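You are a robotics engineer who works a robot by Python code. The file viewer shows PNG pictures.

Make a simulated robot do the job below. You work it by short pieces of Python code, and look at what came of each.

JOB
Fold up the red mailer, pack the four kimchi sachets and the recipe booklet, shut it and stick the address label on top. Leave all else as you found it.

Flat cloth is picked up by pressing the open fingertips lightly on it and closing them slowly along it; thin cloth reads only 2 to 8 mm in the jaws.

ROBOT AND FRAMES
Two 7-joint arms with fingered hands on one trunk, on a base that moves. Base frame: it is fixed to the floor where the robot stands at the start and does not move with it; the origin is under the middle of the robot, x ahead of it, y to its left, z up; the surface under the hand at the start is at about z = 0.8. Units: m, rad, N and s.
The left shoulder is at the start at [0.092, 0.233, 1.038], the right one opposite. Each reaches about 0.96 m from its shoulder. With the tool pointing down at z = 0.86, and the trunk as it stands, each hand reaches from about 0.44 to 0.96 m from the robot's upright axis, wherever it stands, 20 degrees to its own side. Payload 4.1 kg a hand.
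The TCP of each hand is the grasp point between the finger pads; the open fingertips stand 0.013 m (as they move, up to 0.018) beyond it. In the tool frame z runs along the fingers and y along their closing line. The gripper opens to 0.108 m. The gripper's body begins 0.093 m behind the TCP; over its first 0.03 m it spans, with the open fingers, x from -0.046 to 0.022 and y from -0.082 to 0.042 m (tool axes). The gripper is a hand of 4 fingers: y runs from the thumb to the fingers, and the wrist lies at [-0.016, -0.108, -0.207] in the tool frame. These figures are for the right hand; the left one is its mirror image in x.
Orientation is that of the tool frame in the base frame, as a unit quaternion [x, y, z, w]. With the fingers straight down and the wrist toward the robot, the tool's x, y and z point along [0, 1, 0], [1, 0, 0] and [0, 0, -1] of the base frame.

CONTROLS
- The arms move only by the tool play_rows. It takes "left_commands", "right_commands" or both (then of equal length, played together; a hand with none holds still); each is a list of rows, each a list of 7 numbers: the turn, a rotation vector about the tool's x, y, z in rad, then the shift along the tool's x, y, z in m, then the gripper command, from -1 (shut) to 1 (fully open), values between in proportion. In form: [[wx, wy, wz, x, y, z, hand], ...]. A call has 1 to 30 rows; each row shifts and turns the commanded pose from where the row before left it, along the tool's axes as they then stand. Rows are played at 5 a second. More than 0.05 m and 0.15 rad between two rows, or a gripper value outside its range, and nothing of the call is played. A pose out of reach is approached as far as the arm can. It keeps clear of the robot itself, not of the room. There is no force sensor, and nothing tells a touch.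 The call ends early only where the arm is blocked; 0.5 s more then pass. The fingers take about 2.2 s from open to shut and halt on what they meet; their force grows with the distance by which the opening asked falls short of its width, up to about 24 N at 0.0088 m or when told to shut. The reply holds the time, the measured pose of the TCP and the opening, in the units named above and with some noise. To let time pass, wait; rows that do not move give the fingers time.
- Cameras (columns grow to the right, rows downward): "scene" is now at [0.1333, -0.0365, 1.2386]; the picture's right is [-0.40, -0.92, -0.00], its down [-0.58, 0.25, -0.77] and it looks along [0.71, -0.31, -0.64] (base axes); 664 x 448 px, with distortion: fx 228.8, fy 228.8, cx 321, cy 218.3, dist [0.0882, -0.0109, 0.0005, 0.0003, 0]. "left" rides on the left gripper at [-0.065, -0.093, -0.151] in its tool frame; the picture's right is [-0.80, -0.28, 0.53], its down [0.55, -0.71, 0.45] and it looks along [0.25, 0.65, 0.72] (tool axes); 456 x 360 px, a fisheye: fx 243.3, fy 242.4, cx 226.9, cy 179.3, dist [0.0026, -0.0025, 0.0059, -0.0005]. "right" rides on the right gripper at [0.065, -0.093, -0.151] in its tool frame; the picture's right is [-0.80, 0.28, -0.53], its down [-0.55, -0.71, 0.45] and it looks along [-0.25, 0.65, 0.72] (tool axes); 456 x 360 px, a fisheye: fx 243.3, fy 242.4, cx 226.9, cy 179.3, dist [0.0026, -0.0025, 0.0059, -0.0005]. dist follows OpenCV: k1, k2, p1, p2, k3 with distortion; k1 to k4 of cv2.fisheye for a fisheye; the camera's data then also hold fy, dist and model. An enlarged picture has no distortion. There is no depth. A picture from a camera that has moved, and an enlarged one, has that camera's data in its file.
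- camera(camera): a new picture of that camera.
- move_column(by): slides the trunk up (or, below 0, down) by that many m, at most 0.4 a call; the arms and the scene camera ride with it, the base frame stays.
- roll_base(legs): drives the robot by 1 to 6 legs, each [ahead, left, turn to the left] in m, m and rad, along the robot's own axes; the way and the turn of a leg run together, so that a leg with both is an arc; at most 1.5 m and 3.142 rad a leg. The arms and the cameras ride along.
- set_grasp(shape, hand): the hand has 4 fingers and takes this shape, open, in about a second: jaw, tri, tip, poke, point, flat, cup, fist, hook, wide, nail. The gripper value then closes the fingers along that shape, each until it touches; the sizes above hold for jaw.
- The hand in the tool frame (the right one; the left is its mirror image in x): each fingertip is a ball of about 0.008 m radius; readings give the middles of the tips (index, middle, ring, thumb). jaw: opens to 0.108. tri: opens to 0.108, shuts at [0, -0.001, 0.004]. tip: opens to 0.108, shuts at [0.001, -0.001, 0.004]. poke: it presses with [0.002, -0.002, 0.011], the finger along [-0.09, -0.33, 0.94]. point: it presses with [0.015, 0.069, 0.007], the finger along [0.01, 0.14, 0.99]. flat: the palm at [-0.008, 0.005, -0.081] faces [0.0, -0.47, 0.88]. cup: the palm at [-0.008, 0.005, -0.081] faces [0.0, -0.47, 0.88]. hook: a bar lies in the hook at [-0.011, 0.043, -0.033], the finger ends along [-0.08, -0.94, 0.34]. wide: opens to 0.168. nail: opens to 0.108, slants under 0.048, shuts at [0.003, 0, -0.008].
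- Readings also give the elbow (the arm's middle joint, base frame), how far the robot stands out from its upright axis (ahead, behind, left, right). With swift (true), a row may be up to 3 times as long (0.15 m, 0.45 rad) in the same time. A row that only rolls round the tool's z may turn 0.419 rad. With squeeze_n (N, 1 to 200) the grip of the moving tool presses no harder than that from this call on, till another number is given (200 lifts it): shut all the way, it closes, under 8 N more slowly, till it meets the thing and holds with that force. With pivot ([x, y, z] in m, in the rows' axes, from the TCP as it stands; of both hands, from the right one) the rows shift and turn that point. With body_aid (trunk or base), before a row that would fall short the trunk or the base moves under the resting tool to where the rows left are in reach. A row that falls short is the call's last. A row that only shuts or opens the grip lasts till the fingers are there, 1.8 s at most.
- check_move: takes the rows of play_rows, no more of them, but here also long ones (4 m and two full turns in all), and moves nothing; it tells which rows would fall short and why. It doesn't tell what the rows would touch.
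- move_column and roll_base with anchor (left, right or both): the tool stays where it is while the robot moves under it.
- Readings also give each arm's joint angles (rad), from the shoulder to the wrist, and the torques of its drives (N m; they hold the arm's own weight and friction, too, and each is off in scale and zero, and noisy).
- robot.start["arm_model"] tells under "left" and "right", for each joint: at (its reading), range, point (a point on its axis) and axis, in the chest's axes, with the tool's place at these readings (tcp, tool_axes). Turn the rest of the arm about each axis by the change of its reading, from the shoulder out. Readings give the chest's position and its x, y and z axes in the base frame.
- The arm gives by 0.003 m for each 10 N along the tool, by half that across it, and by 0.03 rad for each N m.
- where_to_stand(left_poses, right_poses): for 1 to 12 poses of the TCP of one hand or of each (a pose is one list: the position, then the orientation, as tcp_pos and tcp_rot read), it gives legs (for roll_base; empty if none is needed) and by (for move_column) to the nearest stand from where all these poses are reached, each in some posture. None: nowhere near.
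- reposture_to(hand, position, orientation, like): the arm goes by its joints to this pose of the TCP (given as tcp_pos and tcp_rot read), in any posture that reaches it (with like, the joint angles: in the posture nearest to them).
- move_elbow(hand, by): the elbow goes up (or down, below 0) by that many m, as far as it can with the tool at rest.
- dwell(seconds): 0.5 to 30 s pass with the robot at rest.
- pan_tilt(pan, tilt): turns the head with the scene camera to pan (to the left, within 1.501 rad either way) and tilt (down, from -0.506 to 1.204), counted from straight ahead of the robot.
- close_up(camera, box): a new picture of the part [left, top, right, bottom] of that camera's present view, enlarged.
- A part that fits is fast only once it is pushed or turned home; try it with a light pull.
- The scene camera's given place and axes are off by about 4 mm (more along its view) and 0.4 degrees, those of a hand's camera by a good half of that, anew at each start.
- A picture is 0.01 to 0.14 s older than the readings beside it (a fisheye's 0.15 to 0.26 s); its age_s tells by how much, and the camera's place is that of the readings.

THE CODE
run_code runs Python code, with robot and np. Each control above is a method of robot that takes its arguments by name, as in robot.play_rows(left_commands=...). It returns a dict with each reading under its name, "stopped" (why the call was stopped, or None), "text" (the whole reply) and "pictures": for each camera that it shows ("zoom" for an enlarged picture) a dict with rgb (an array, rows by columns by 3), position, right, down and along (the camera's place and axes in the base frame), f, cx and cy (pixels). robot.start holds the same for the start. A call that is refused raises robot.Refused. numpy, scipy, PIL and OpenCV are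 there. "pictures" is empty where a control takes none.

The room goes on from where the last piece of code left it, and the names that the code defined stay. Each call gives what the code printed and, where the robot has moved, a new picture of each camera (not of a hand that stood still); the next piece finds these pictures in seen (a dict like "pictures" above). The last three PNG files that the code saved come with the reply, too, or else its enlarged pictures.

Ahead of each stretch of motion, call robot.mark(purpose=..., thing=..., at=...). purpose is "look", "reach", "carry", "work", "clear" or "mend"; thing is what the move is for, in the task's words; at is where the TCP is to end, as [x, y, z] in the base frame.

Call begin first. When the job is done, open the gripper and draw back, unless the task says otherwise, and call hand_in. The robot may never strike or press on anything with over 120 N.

Request:
begin()

```text
The code runs in /workdir/runs/start0.
t: 0.0
left_tcp_pos: [0.6741, 0.0226, 1.0505]
left_tcp_rot: [0.707, 0.707, 0.0, -0.001]
left_opening: 0.1075
left_shape: jaw
left_fingertips: [[-0.0085, 0.0606, 0.0043], [0.0101, 0.0612, 0.0043], [0.0274, 0.0618, -0.0003], [0.0072, -0.0611, 0.0018]]
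left_joint angles: [1.515, 0.555, -0.757, 1.747, 0.993, -1.934, 1.222]
left_joint torques: [23.59, 5.17, 7.57, 1.78, -1.46, 0.29, 0.03]
left_elbow: [0.4678, 0.3036, 1.063]
right_tcp_pos: [0.4424, -0.5104, 1.0692]
right_tcp_rot: [0.707, 0.707, -0.001, -0.001]
right_opening: 0.1075
right_shape: jaw
right_fingertips: [[0.0093, 0.0614, 0.004], [-0.0098, 0.0615, 0.0042], [-0.0283, 0.0619, -0.0002], [-0.0074, -0.0607, 0.0015]]
right_joint angles: [0.449, 2.564, -0.75, 1.861, -0.436, 0.719, 2.7]
right_joint torques: [5.04, 14.08, 7.5, -5.19, 1.38, -0.82, -0.07]
right_elbow: [0.0036, -0.4681, 1.3177]
trunk travel left (down, up): [-0.525, 0.415]
robot x, y, heading: [-0.005, -0.0013, 0.002]
stands out: [0.756, 0.289, 0.375, 0.64]
chest position: [0.0027, -0.0016, 1.0175]
chest axes: [[1.0, 0.0, -0.0032], [0.0, 1.0, 0.0016], [0.0032, -0.0016, 1.0]]
head pan, tilt: [-0.41, 0.684]
at 0 s; pictures: scene, right, left
```

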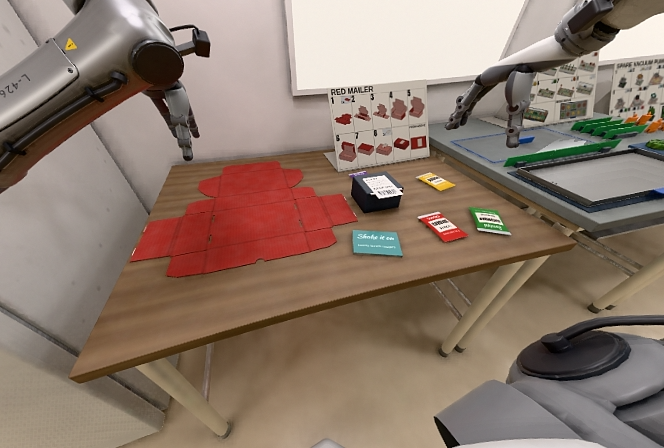

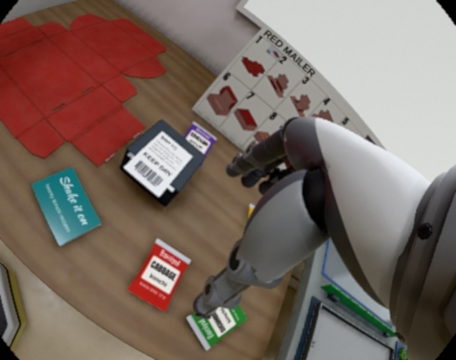

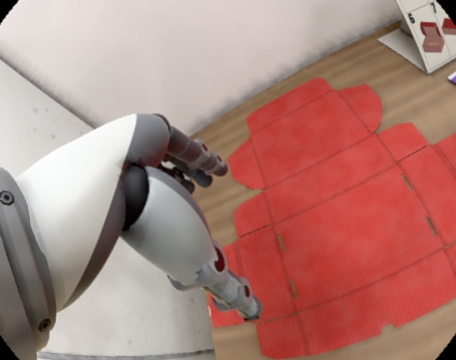

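```python
from PIL import Image
import cv2, json
print(robot.start.keys())
for k,v in robot.start['pictures'].items():
    print(k,{a:(b if a!='rgb' else b.shape) for a,b in v.items()})
print(robot.start['arm_model'])
Z={}
def zoom(cam,box,name=None,save=True):
    r=robot.close_up(camera=cam,box=box)
    p=r['pictures']['zoom']
    if name:
        Z[name]=p
        if save: Image.fromarray(p['rgb']).save(name+'.png')
    return p
p=zoom('scene',[320,75,440,175],'card')
print({a:(b if a!='rgb' else b.shape) for a,b in p.items()})
p=zoom('scene',[120,140,370,290],'mailer')
p=zoom('scene',[335,155,525,270],'items')
```

```text
dict_keys(['stopped', 'text', 't', 'left_tcp_pos', 'left_tcp_rot', 'left_opening', 'left_shape', 'left_fingertips', 'left_joint angles', 'left_joint torques', 'left_elbow', 'right_tcp_pos', 'right_tcp_rot', 'right_opening', 'right_shape', 'right_fingertips', 'right_joint angles', 'right_joint torques', 'right_elbow', 'trunk travel left (down, up)', 'robot x, y, heading', 'stands out', 'chest position', 'chest axes', 'head pan, tilt', 'pictures', 'arm_model'])
scene {'position': array([ 0.1333, -0.0365,  1.2386]), 'right': array([-3.987e-01, -9.171e-01, -2.000e-04]), 'down': array([-0.5825,  0.2534, -0.7723]), 'along': array([ 0.7083, -0.3078, -0.6352]), 'f': 228.8, 'cx': 321.0, 'cy': 218.3, 'fy': 228.8, 'dist': array([ 0.0882, -0.0109,  0.0005,  0.0003,  0.    ]), 'model': 'radial', 'age_s': 0.043, 'rgb': (448, 664, 3)}
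right {'position': array([ 0.3485, -0.4455,  1.22  ]), 'right': array([ 0.2826, -0.798 ,  0.5324]), 'down': array([-0.7066, -0.5485, -0.4471]), 'along': array([ 0.6487, -0.2498, -0.7189]), 'f': 243.3, 'cx': 226.9, 'cy': 179.3, 'fy': 242.4, 'dist': array([ 0.0026, -0.0025,  0.0059, -0.0005]), 'model': 'fisheye', 'age_s': 0.203, 'rgb': (360, 456, 3)}
left {'position': array([ 0.5816, -0.0429,  1.201 ]), 'right': array([-0.2815, -0.7983, -0.5324]), 'down': array([-0.7068,  0.5478, -0.4476]), 'along': array([ 0.649 ,  0.2503, -0.7185]), 'f': 243.3, 'cx': 226.9, 'cy': 179.3, 'fy': 242.4, 'dist': array([ 0.0026, -0.0025,  0.0059, -0.0005]), 'model': 'fisheye', 'age_s': 0.186, 'rgb': (360, 456, 3)}
{'left': {'at': [1.5146, 0.55467, -0.75747, 1.74725, 0.99274, -1.93313, 1.22243], 'range': [[-1.15192, 2.96706], [-0.40143, 2.56563], [-2.56563, 2.56563], [0.03491, 2.51327], [-2.86234, 2.86234], [-2.00713, 2.00713], [-3.00197, 3.00197]], 'point': [[0.0667, 0.1673, 0.0003], [0.0884, 0.2348, 0.0198], [0.1993, 0.2643, 0.0227], [0.465, 0.3065, 0.0449], [0.5003, 0.217, 0.0988], [0.5578, 0.0423, 0.243], [0.5912, 0.0422, 0.1993]], 'axis': [[0.001, -0.9558, -0.294], [0.0531, -0.2935, 0.9545], [-0.9661, -0.2568, -0.0252], [0.147, -0.4674, -0.8718], [-0.0393, 0.8779, -0.4773], [-0.7475, -0.3428, -0.569], [-0.6061, 0.0016, 0.7954]], 'slides': [False, False, False, False, False, False, False], 'tcp': [0.6672, 0.0257, 0.0367], 'tool_axes': [[-0.0003, 1.0, -0.0021], [1.0, 0.0003, 0.0054], [0.0054, -0.0021, -1.0]]}, 'right': {'at': [0.44872, 2.56476, -0.74962, 1.85982, -0.43598, 0.71977, 2.7002], 'range': [[-1.15192, 2.96706], [-0.40143, 2.56563], [-2.56563, 2.56563], [0.03491, 2.51327], [-2.86234, 2.86234], [-2.00713, 2.00713], [-3.00197, 3.00197]], 'point': [[0.0667, -0.164, 0.0008], [0.0761, -0.237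, 0.003], [0.044, -0.3017, 0.0923], [-0.0031, -0.4671, 0.3003], [0.0946, -0.5181, 0.2987], [0.3255, -0.5225, 0.2624], [0.3588, -0.5226, 0.2186]], 'axis': [[-0.001, -0.9549, 0.297], [-0.8997, -0.1288, -0.4171], [-0.28, -0.5629, 0.7777], [0.3678, 0.6854, 0.6285], [0.9298, -0.2824, -0.2362], [0.34, 0.9047, 0.2568], [0.6061, -0.002, -0.7954]], 'slides': [False, False, False, False, False, False, False], 'tcp': [0.4348, -0.5068, 0.056], 'tool_axes': [[0.0003, 1.0, -0.0023], [1.0, -0.0002, 0.0054], [0.0054, -0.0023, -1.0]]}}
{'position': array([ 0.1333, -0.0365,  1.2386]), 'right': array([-3.987e-01, -9.171e-01, -2.000e-04]), 'down': array([-0.5825,  0.2534, -0.7723]), 'along': array([ 0.7083, -0.3078, -0.6352]), 'f': 1055.7, 'cx': 66.5, 'cy': 641.8, 'age_s': 0.043, 'rgb': (447, 664, 3)}
at 0 s; pictures: card.png, mailer.png, items.png
```

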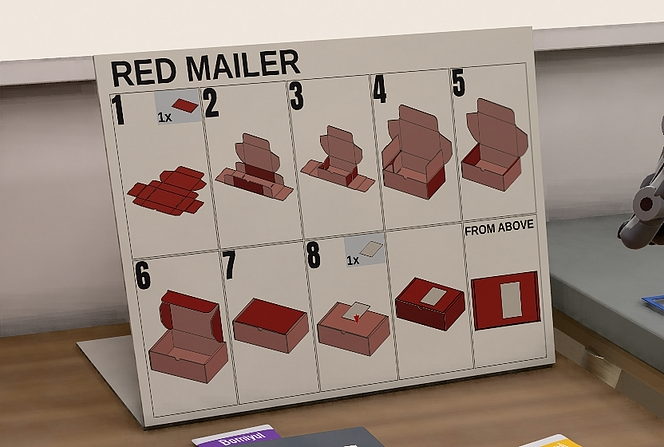

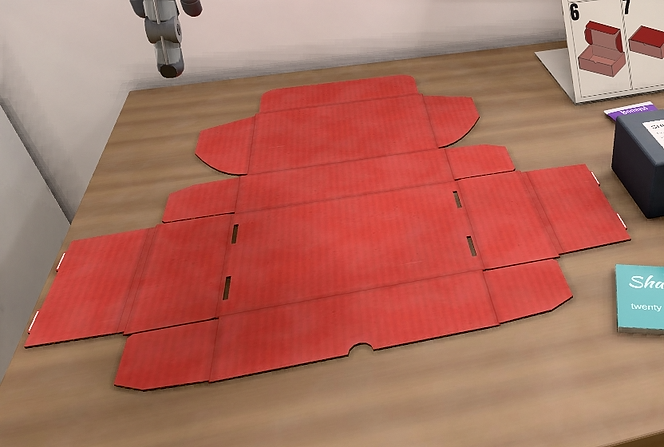

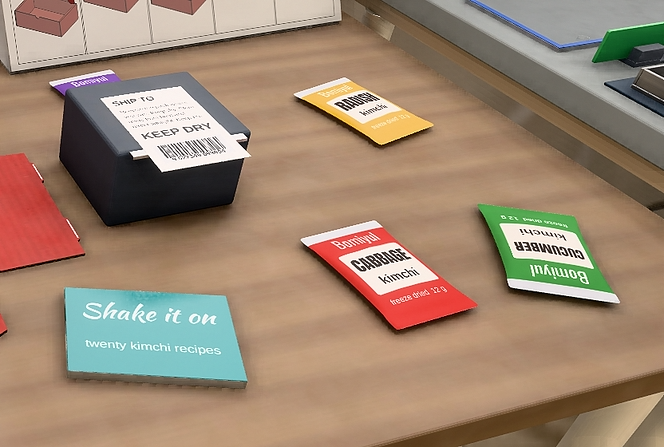

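```python
p=zoom('scene',[332,88,392,130],'card1')
p=zoom('scene',[370,86,430,128],'card2')
p=zoom('scene',[334,126,394,168],'card3')
```

```text
at 0 s; pictures: card1.png, card2.png, card3.png
```

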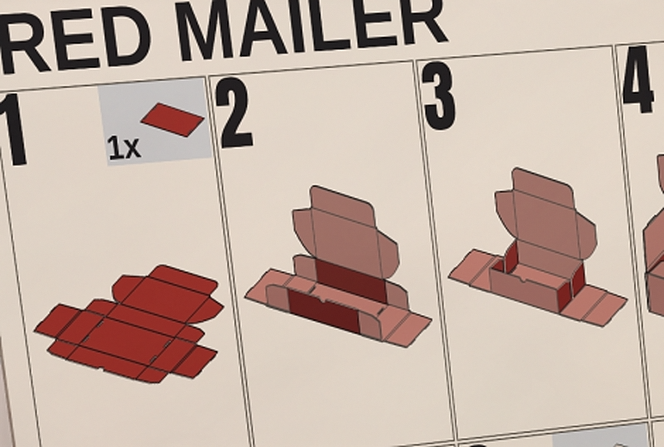

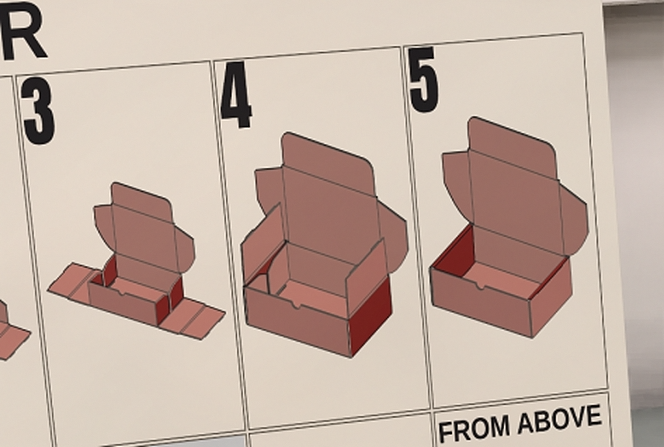

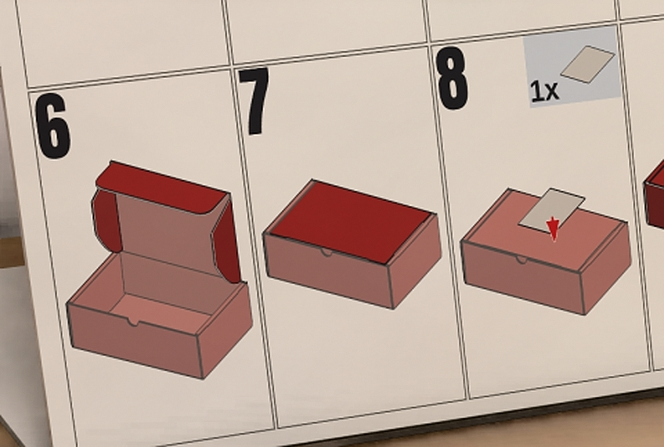

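```python
p=zoom('scene',[372,120,432,162],'card4')
p=zoom('scene',[340,163,415,218],'disp')
p=zoom('right',[105,105,235,215],'dispR')
```

```text
at 0 s; pictures: card4.png, disp.png, dispR.png
```

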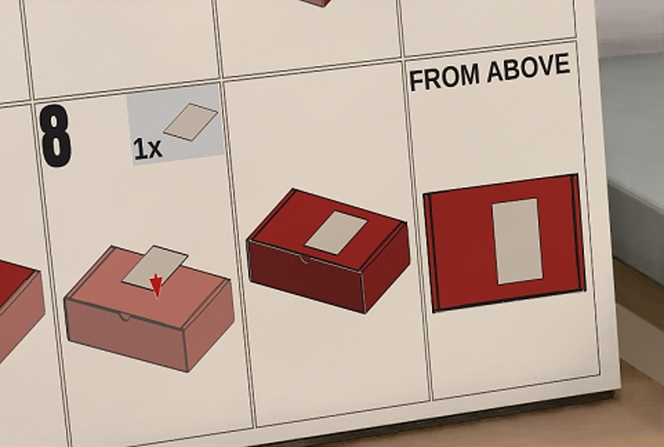

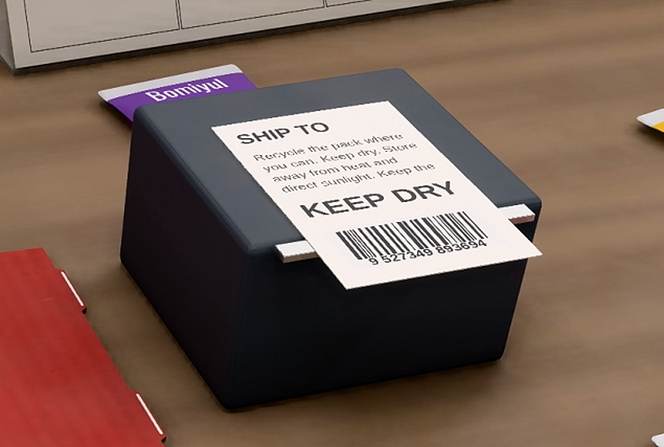

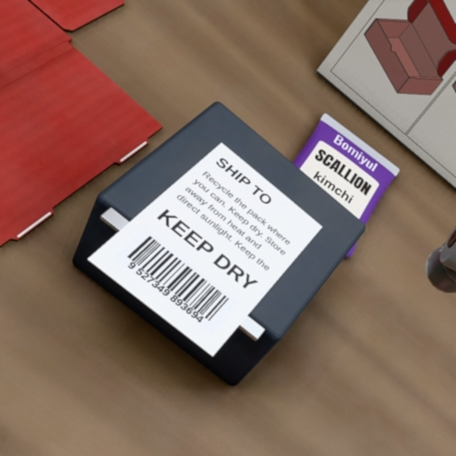

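```python
from scipy.spatial.transform import Rotation as Rot
np.set_printoptions(precision=4,suppress=True,linewidth=150)
def axes(p):
    R=np.stack([p['right'],p['down'],p['along']],1)
    u,s,vt=np.linalg.svd(R); return u@vt
def ray(p,uv):
    uv=np.array(uv,float).reshape(-1,2)
    K=np.array([[p['f'],0,p['cx']],[0,p.get('fy',p['f']),p['cy']],[0,0,1.]])
    m=p.get('model')
    if m=='fisheye': n=cv2.fisheye.undistortPoints(uv.reshape(-1,1,2),K,np.array(p['dist'],float)).reshape(-1,2)
    elif m=='radial': n=cv2.undistortPointsIter(uv.reshape(-1,1,2),K,np.array(p['dist'],float),None,None,(3,100,1e-9)).reshape(-1,2)
    else: n=(uv-[p['cx'],p['cy']])/[K[0,0],K[1,1]]
    d=np.c_[n,np.ones(len(n))]@axes(p).T
    return d/np.linalg.norm(d,axis=1,keepdims=True)
def proj(p,X):
    X=np.array(X,float).reshape(-1,3)
    c=(X-p['position'])@axes(p)
    m=p.get('model'); fx=p['f']; fy=p.get('fy',fx)
    if m=='fisheye':
        r=np.hypot(c[:,0],c[:,1]); th=np.arctan2(r,c[:,2]); k=p['dist']
        td=th*(1+k[0]*th**2+k[1]*th**4+k[2]*th**6+k[3]*th**8)
        n=c[:,:2]*(td/np.maximum(r,1e-9))[:,None]
    else:
        n=c[:,:2]/np.maximum(c[:,2:],1e-4)
        if m=='radial':
            k1,k2,p1,p2,k3=p['dist']; x,y=n.T; r2=x*x+y*y; rad=1+k1*r2+k2*r2**2+k3*r2**3
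            n=np.c_[x*rad+2*p1*x*y+p2*(r2+2*x*x), y*rad+p1*(r2+2*y*y)+2*p2*x*y]
    return n*[fx,fy]+[p['cx'],p['cy']]
def onz(p,uv,z):
    d=ray(p,uv); t=(z-p['position'][2])/d[:,2]
    return (p['position']+d*t[:,None]).squeeze()
def tri(*obs):
    A=np.zeros((3,3));b=np.zeros(3);L=[]
    for p,uv in obs:
        d=ray(p,uv)[0]; M=np.eye(3)-np.outer(d,d); A+=M;b+=M@p['position'];L.append((M,p['position']))
    X=np.linalg.solve(A,b)
    return X,[round(float(np.linalg.norm(M@(X-o))),4) for M,o in L]
def ortho(p,xr,yr,z,res=0.0005,name=None,grid=0.05):
    xs=np.arange(xr[1],xr[0],-res); ys=np.arange(yr[1],yr[0],-res)
    XX,YY=np.meshgrid(xs,ys,indexing='ij')
    uv=proj(p,np.c_[XX.ravel(),YY.ravel(),np.full(XX.size,z)]).reshape(*XX.shape,2).astype(np.float32)
    im=cv2.remap(p['rgb'],uv[...,0],uv[...,1],cv2.INTER_CUBIC)
    im=im.copy()
    if grid:
        for x in np.arange(np.ceil(xr[0]/grid)*grid,xr[1],grid):
            r=int(round((xr[1]-x)/res)); cv2.line(im,(0,r),(12,r),(0,255,255),1); cv2.putText(im,'%.2f'%x,(14,r+4),0,0.4,(0,255,255),1)
            for y in np.arange(np.ceil(yr[0]/grid)*grid,yr[1],grid):
                c=int(round((yr[1]-y)/res)); cv2.drawMarker(im,(c,r),(0,255,255),cv2.MARKER_CROSS,5,1)
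        for y in np.arange(np.ceil(yr[0]/grid)*grid,yr[1],grid):
            c=int(round((yr[1]-y)/res)); cv2.putText(im,'%.2f'%y,(c-15,12),0,0.4,(0,255,255),1)
    if name: Image.fromarray(im).save(name+'.png')
    return im
S0=robot.start['pictures']
p=zoom('left',[200,60,456,360],'mailerL')
p=zoom('right',[0,0,190,180],'mailerR')
ortho(Z['mailer'],(0.40,1.0),(-0.3,0.4),0.8,res=0.0007,name='orthoS');
```

```text
at 0 s; pictures: mailerL.png, mailerR.png, orthoS.png
```

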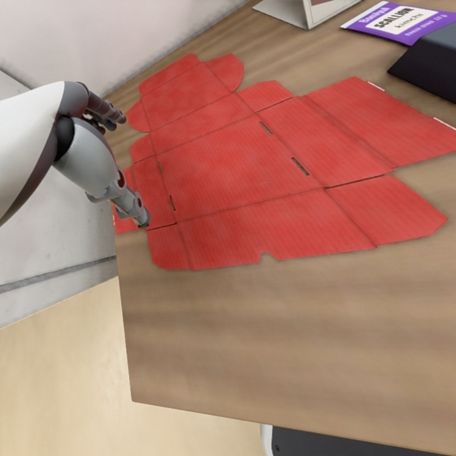

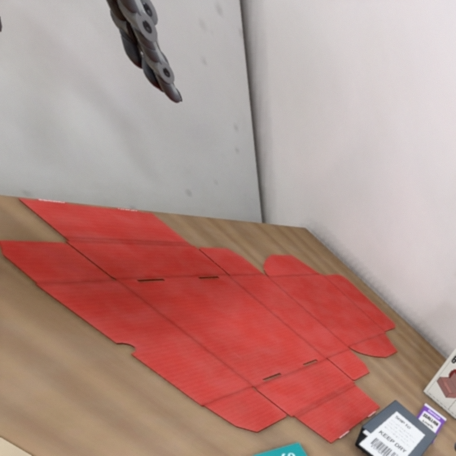

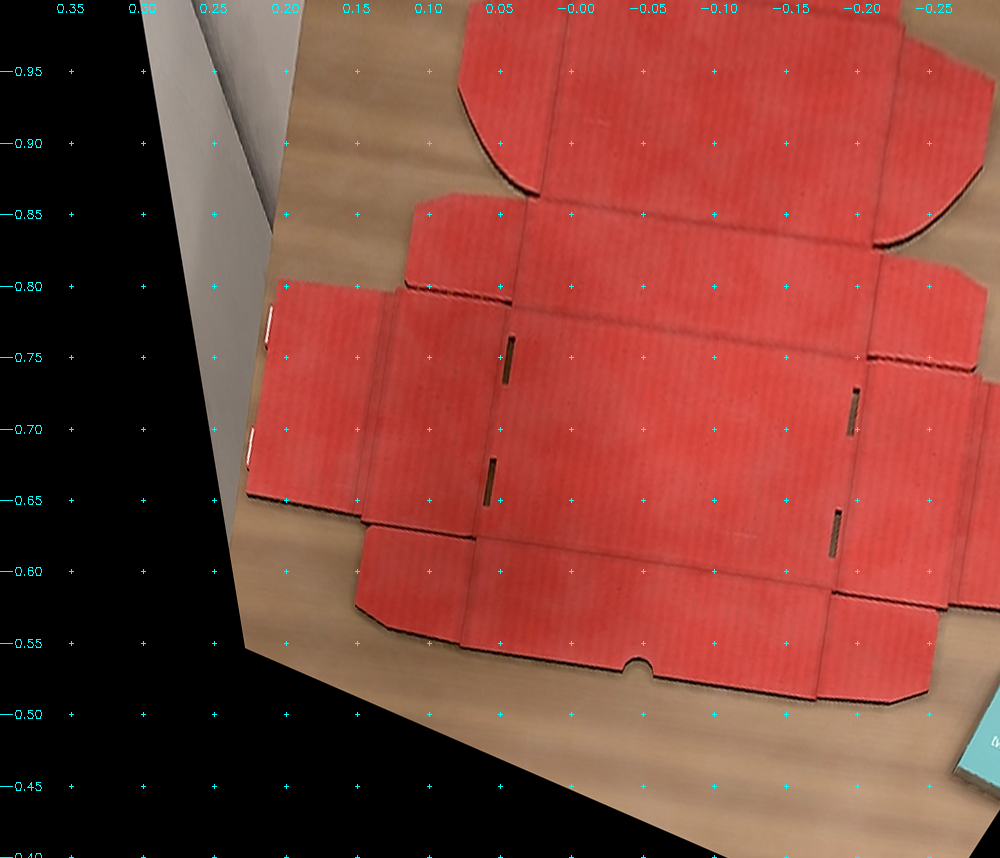

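```python
def zoom_at(cam,base,X,half):
    uv=proj(base,X)[0]; H,W=base['rgb'].shape[:2]
    a=W/H if cam=='scene' else 1
    box=[uv[0]-half*a,uv[1]-half,uv[0]+half*a,uv[1]+half]
    box=[int(max(0,box[0])),int(max(0,box[1])),int(min(W,box[2])),int(min(H,box[3]))]
    if box[2]-box[0]<10 or box[3]-box[1]<10: return None
    return robot.close_up(camera=cam,box=box)['pictures']['zoom']
def mosaic(ps,xr,yr,z,res=0.001,name=None,grid=0.05):
    xs=np.arange(xr[1],xr[0],-res); ys=np.arange(yr[1],yr[0],-res)
    XX,YY=np.meshgrid(xs,ys,indexing='ij'); P=np.c_[XX.ravel(),YY.ravel(),np.full(XX.size,z)]
    out=np.zeros((*XX.shape,3),np.uint8); best=np.full(XX.shape,-1.)
    for p in ps:
        H,W=p['rgb'].shape[:2]
        uv=proj(p,P).reshape(*XX.shape,2).astype(np.float32)
        m=np.minimum(np.minimum(uv[...,0],W-1-uv[...,0]),np.minimum(uv[...,1],H-1-uv[...,1]))
        sc=np.where(m>0,m+(0 if p.get('model') else 1000),-1)
        im=cv2.remap(p['rgb'],uv[...,0],uv[...,1],cv2.INTER_CUBIC)
        k=sc>best; out[k]=im[k]; best[k]=sc[k]
    im=out
    if grid:
        for x in np.arange(np.ceil(xr[0]/grid)*grid,xr[1],grid):
            r=int(round((xr[1]-x)/res)); cv2.putText(im,'%.2f'%x,(2,r+4),0,0.4,(0,255,255),1)
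            for y in np.arange(np.ceil(yr[0]/grid)*grid,yr[1],grid):
                c=int(round((yr[1]-y)/res)); cv2.drawMarker(im,(c,r),(0,255,255),cv2.MARKER_CROSS,5,1)
        for y in np.arange(np.ceil(yr[0]/grid)*grid,yr[1],grid):
            c=int(round((yr[1]-y)/res)); cv2.putText(im,'%.2f'%y,(c-15,12),0,0.35,(0,255,255),1)
    if name: Image.fromarray(im).save(name+'.png')
    return im
M0={}
for cam,half in (('scene',40),('left',55),('right',50)):
    ps=[S0[cam]]
    for x in (0.45,0.6,0.8,1.0):
        for y in np.arange(0.15,-0.85,-0.17):
            uv=proj(S0[cam],[x,y,0.8])[0]; H,W=S0[cam]['rgb'].shape[:2]
            if 0<uv[0]<W and 0<uv[1]<H:
                try:
                    q=zoom_at(cam,S0[cam],[x,y,0.8],half)
                    if q: ps.append(q)
                except Exception as e: print(e)
    M0[cam]=ps
    mosaic(ps,(0.25,1.15),(-0.95,0.3),0.8,0.001,'mos_'+cam)
```

```text
at 0 s; pictures: mos_scene.png, mos_left.png, mos_right.png
```

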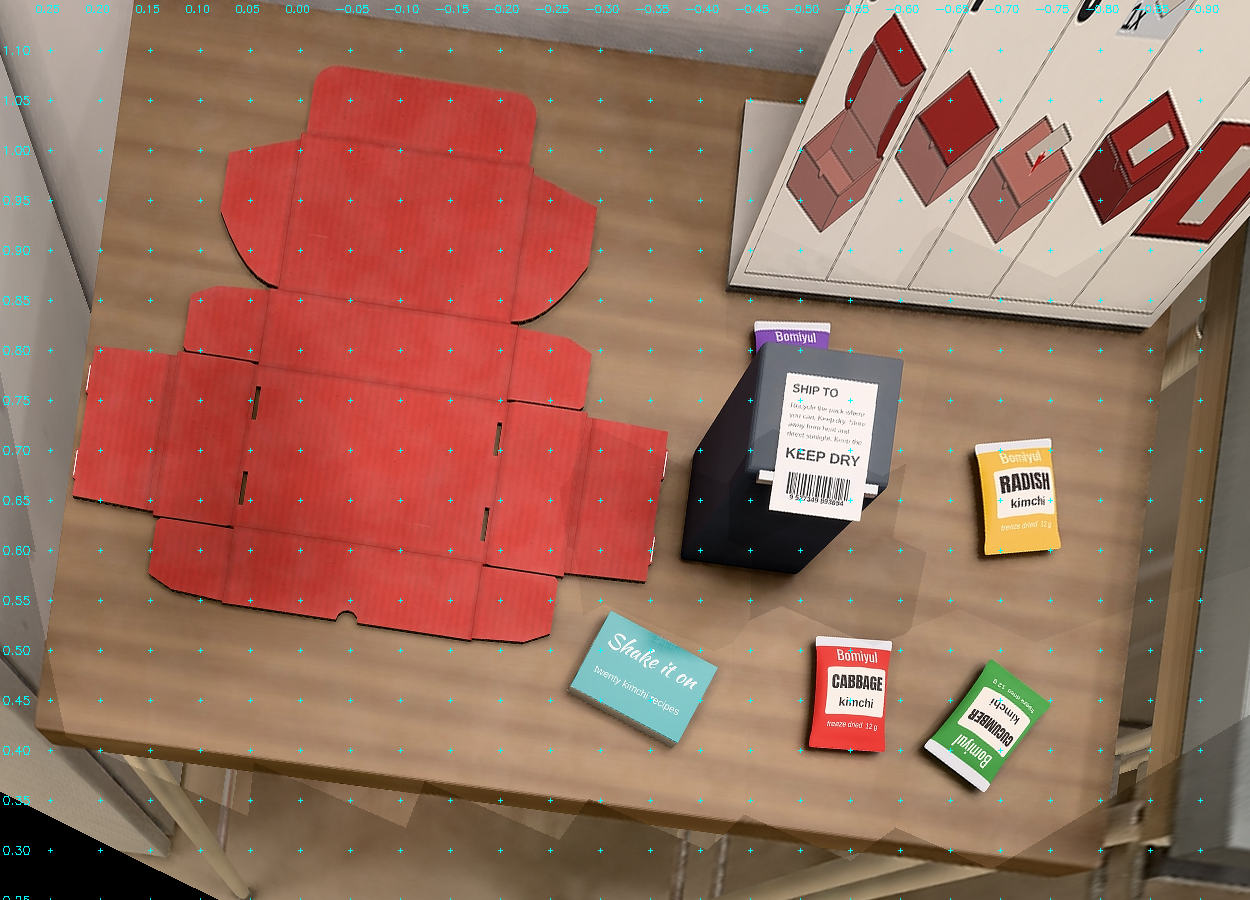

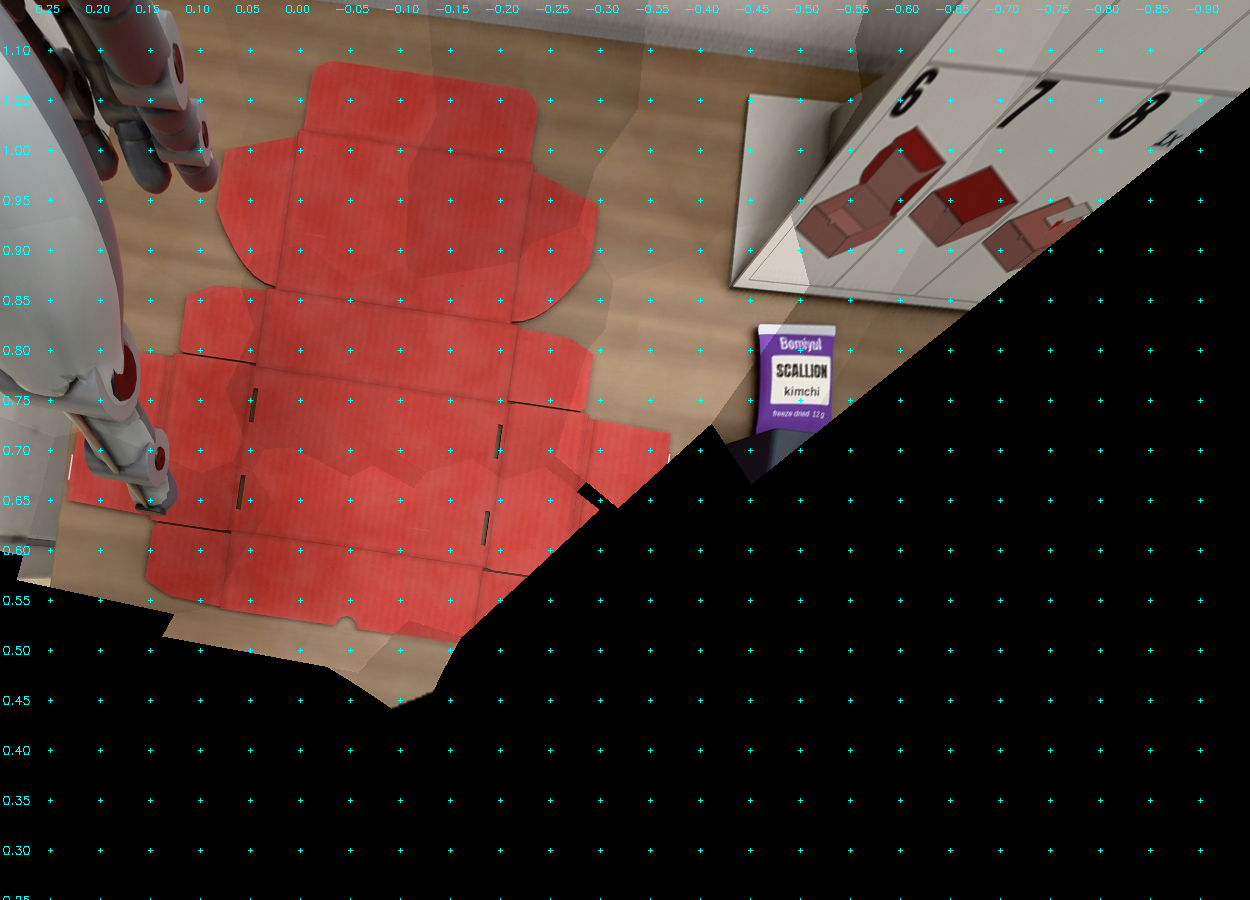

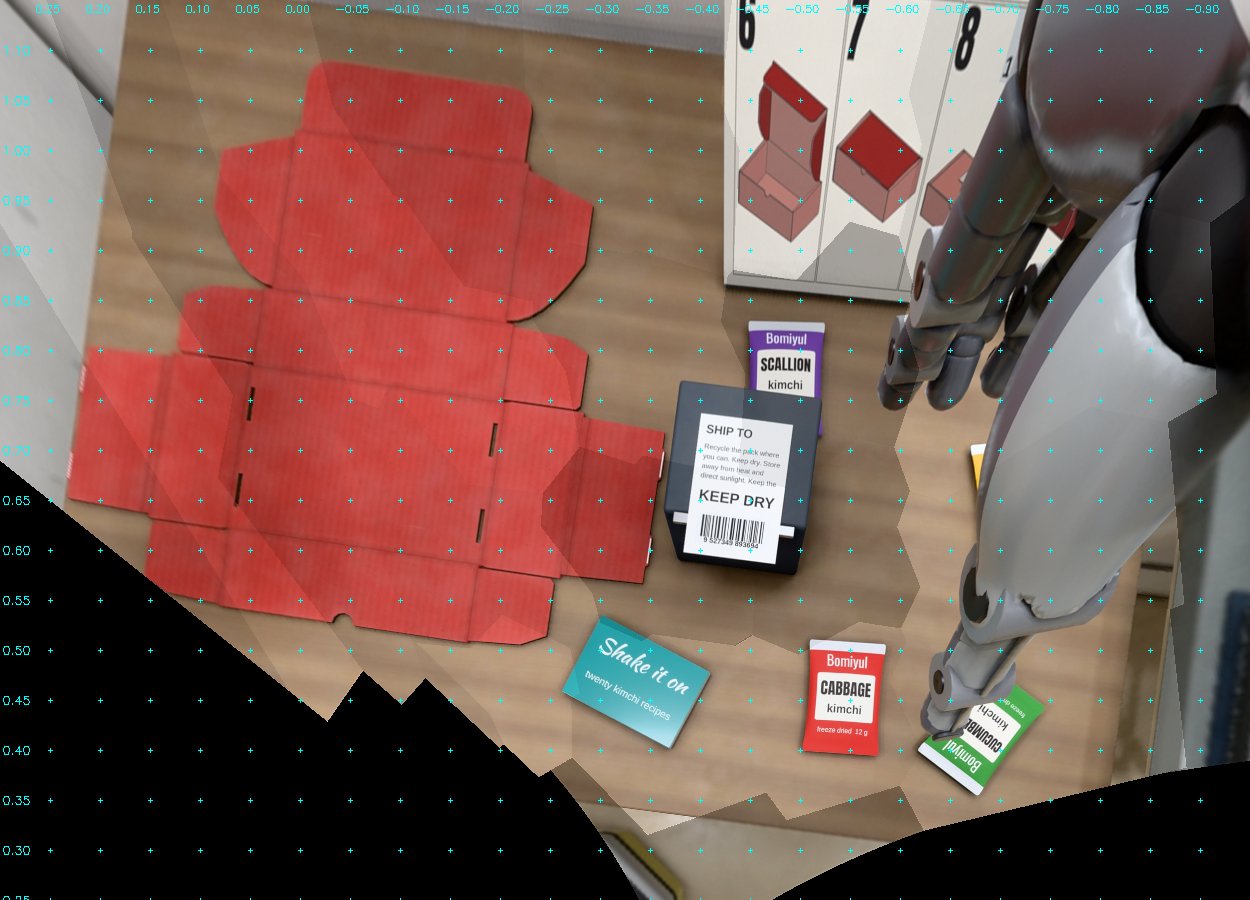

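```python
p=zoom('right',[205,130,295,220],'tipsR')
p=zoom('scene',[435,85,535,155],'handRs')
p=zoom('scene',[125,215,225,285],'edgeL')
```

```text
at 0 s; pictures: tipsR.png, handRs.png, edgeL.png
```

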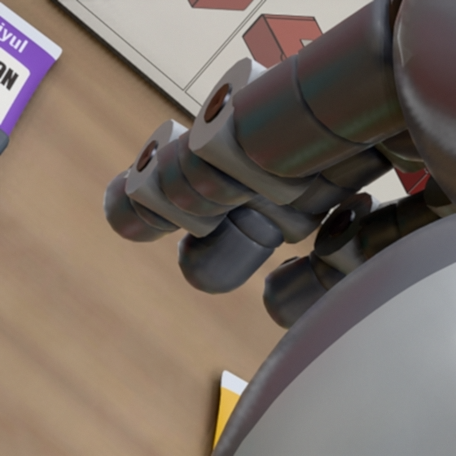

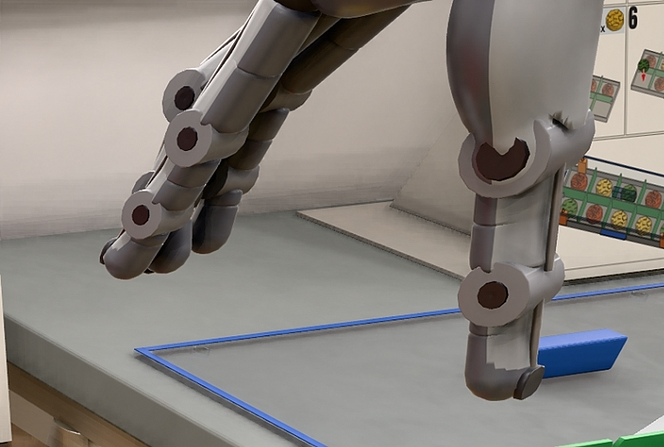

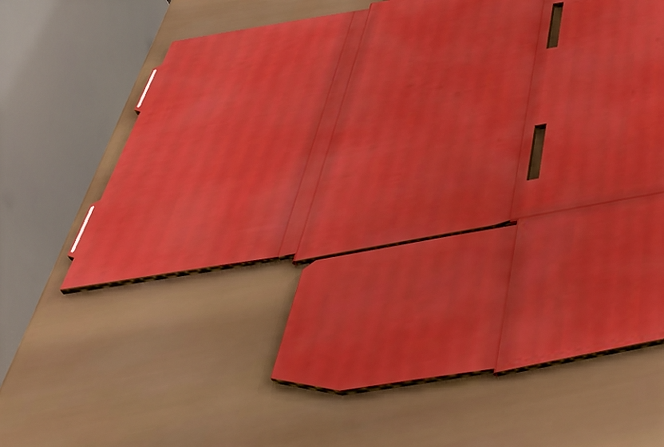

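```python
p=zoom('scene',[340,220,415,270],'book')
p=zoom('scene',[410,198,515,250],'sach')
p=zoom('right',[175,255,265,345],'thumbR')
```

```text
at 0 s; pictures: book.png, sach.png, thumbR.png
```

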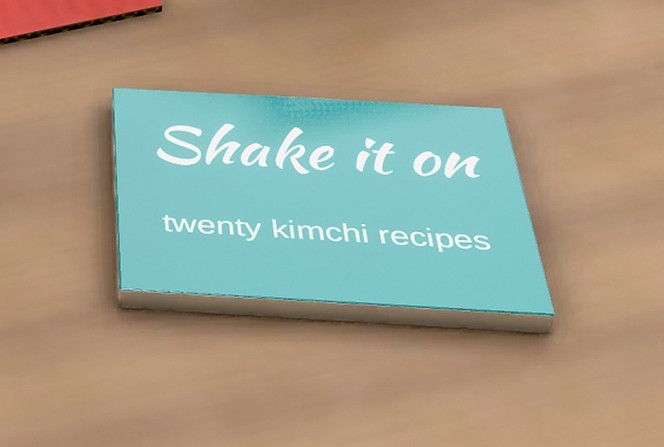

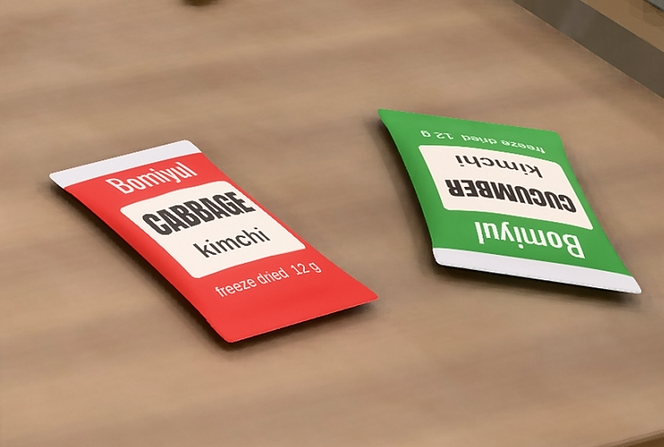

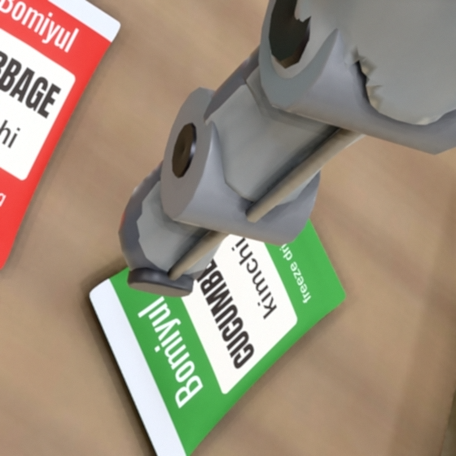

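```python
class Fr:
    def __init__(s,x,y,yaw,z=0.8):
        s.o=np.array([x,y,z]); s.yaw=yaw; s.R=Rot.from_euler('z',yaw).as_matrix()
    def W(s,p): return np.array(p,float)@s.R.T+s.o      # local (a ahead, b left, h up) -> base
    def L(s,P): return (np.array(P,float)-s.o)@s.R
    def Wd(s,d): return np.array(d,float)@s.R.T
def mosaicF(ps,F,xr,yr,h,res=0.0005,name=None,grid=0.02,lab=1):
    xs=np.arange(xr[1],xr[0],-res); ys=np.arange(yr[1],yr[0],-res)
    XX,YY=np.meshgrid(xs,ys,indexing='ij'); P=F.W(np.c_[XX.ravel(),YY.ravel(),np.full(XX.size,h)])
    out=np.zeros((*XX.shape,3),np.uint8); best=np.full(XX.shape,-1.)
    for p in ps:
        H,W=p['rgb'].shape[:2]
        uv=proj(p,P).reshape(*XX.shape,2).astype(np.float32)
        m=np.minimum(np.minimum(uv[...,0],W-1-uv[...,0]),np.minimum(uv[...,1],H-1-uv[...,1]))
        sc=np.where(m>0,m+(0 if p.get('model') else 1000),-1)
        im=cv2.remap(p['rgb'],uv[...,0],uv[...,1],cv2.INTER_CUBIC)
        k=sc>best; out[k]=im[k]; best[k]=sc[k]
    im=out
    if grid:
        for i,x in enumerate(np.arange(np.ceil(xr[0]/grid)*grid,xr[1],grid)):
            r=int(round((xr[1]-x)/res)); cv2.putText(im,'%d'%round(x*1000),(2,r+4),0,0.4,(0,255,255),1)
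            for y in np.arange(np.ceil(yr[0]/grid)*grid,yr[1],grid):
                c=int(round((yr[1]-y)/res)); cv2.drawMarker(im,(c,r),(0,255,255),cv2.MARKER_CROSS,3,1)
        for y in np.arange(np.ceil(yr[0]/grid)*grid,yr[1],grid):
            c=int(round((yr[1]-y)/res)); cv2.putText(im,'%d'%round(y*1000),(c-12,12),0,0.35,(0,255,255),1)
    if name: Image.fromarray(im).save(name+'.png')
    return im
F=Fr(0.685,-0.070,np.radians(-8.2))
mosaicF(M0['scene'],F,(-0.19,0.41),(-0.31,0.31),0.002,0.0005,'mS');
mosaicF(M0['left'],F,(-0.19,0.41),(-0.31,0.31),0.002,0.0005,'mL');
mosaic([S0['scene']],(-0.2,1.6),(-1.3,0.9),0.0,0.002,'floor',grid=0.1);
```

```text
at 0 s; pictures: mS.png, mL.png, floor.png
```

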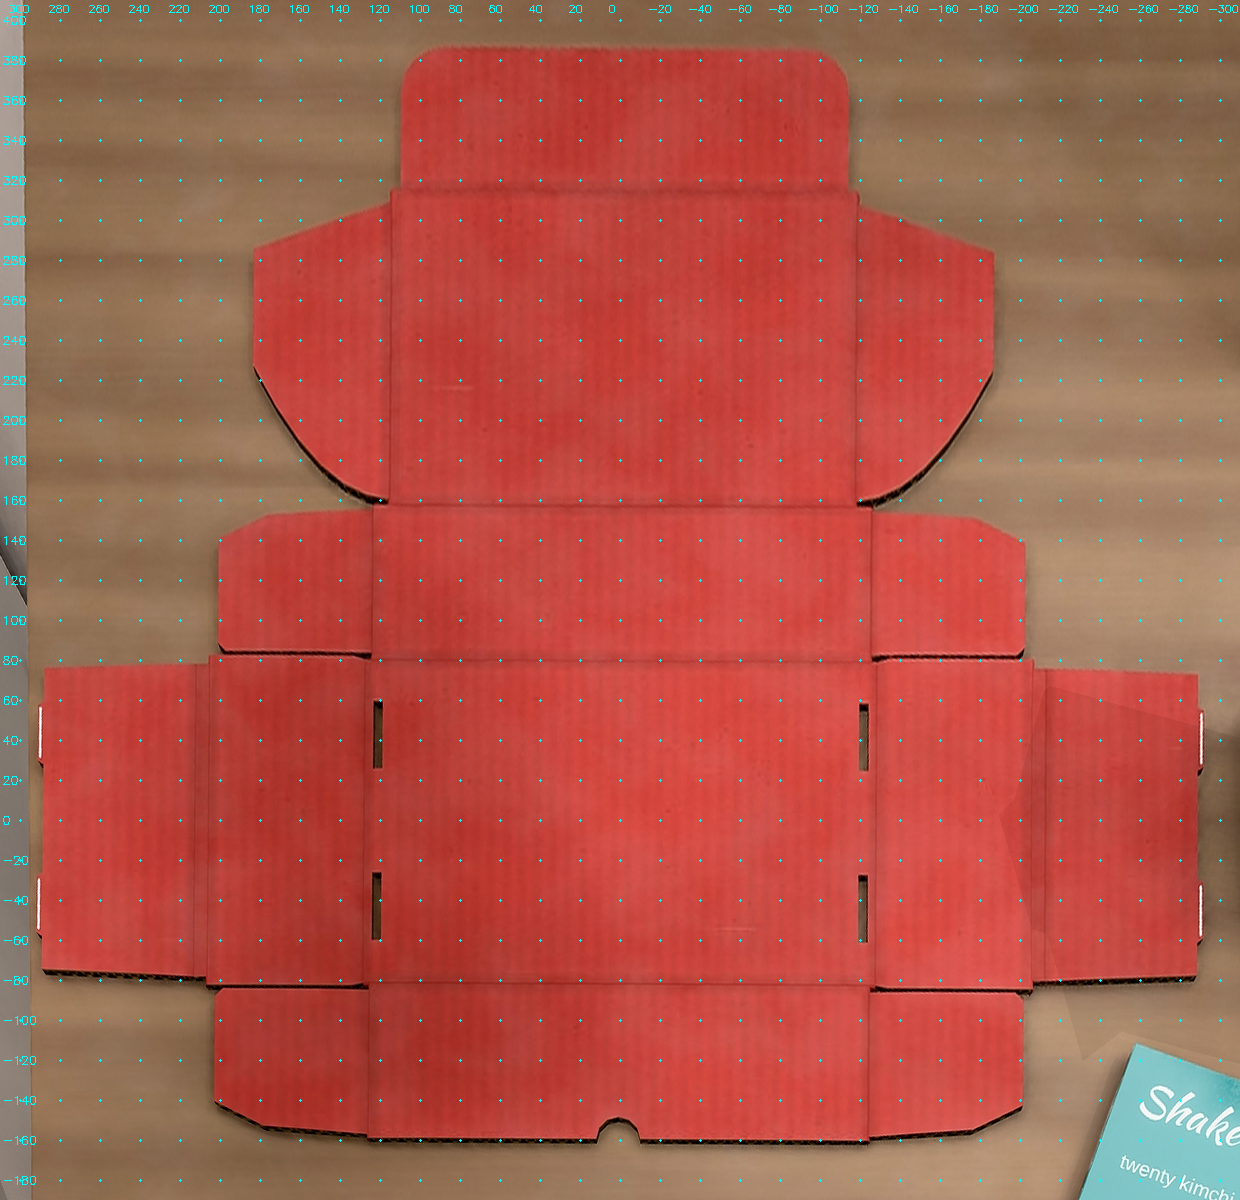

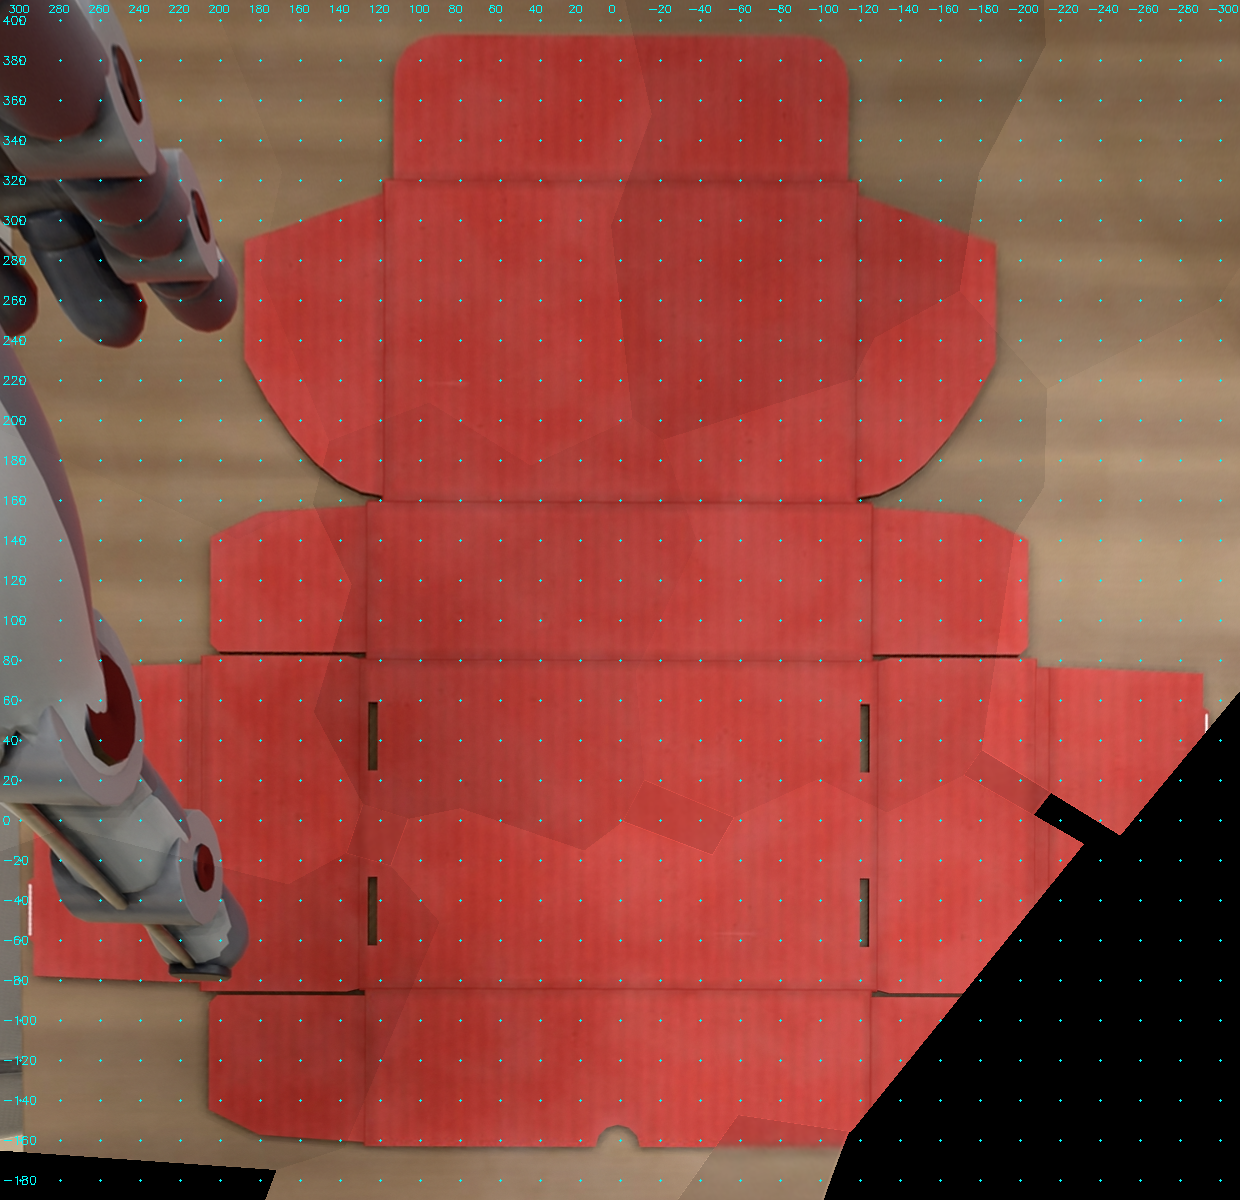

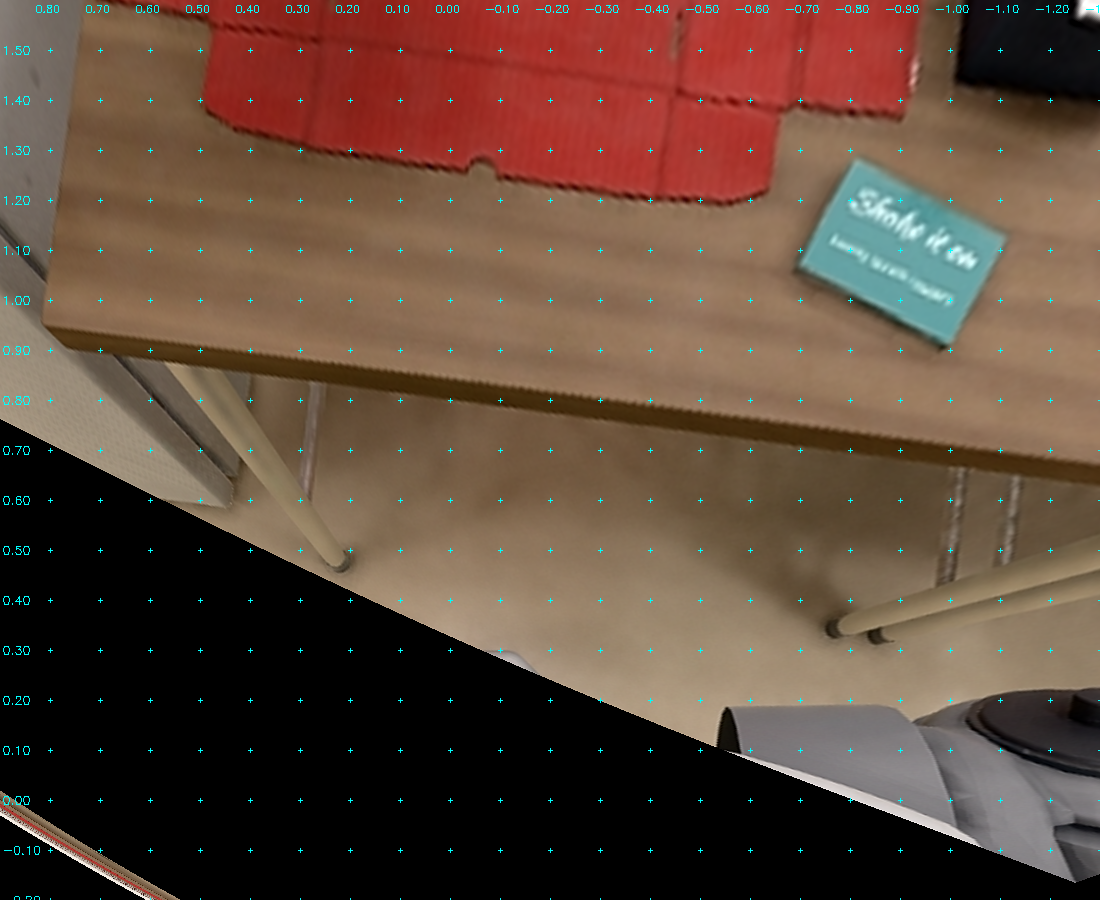

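```python
p=zoom('scene',[0,130,260,448],'leftside')
p=zoom('left',[0,0,260,360],'leftsideL')
Image.fromarray(cv2.resize(S0['scene']['rgb'],None,fx=2,fy=2,interpolation=cv2.INTER_CUBIC)).save('s2.png')
```

```text
at 0 s; pictures: leftside.png, leftsideL.png, s2.png
```

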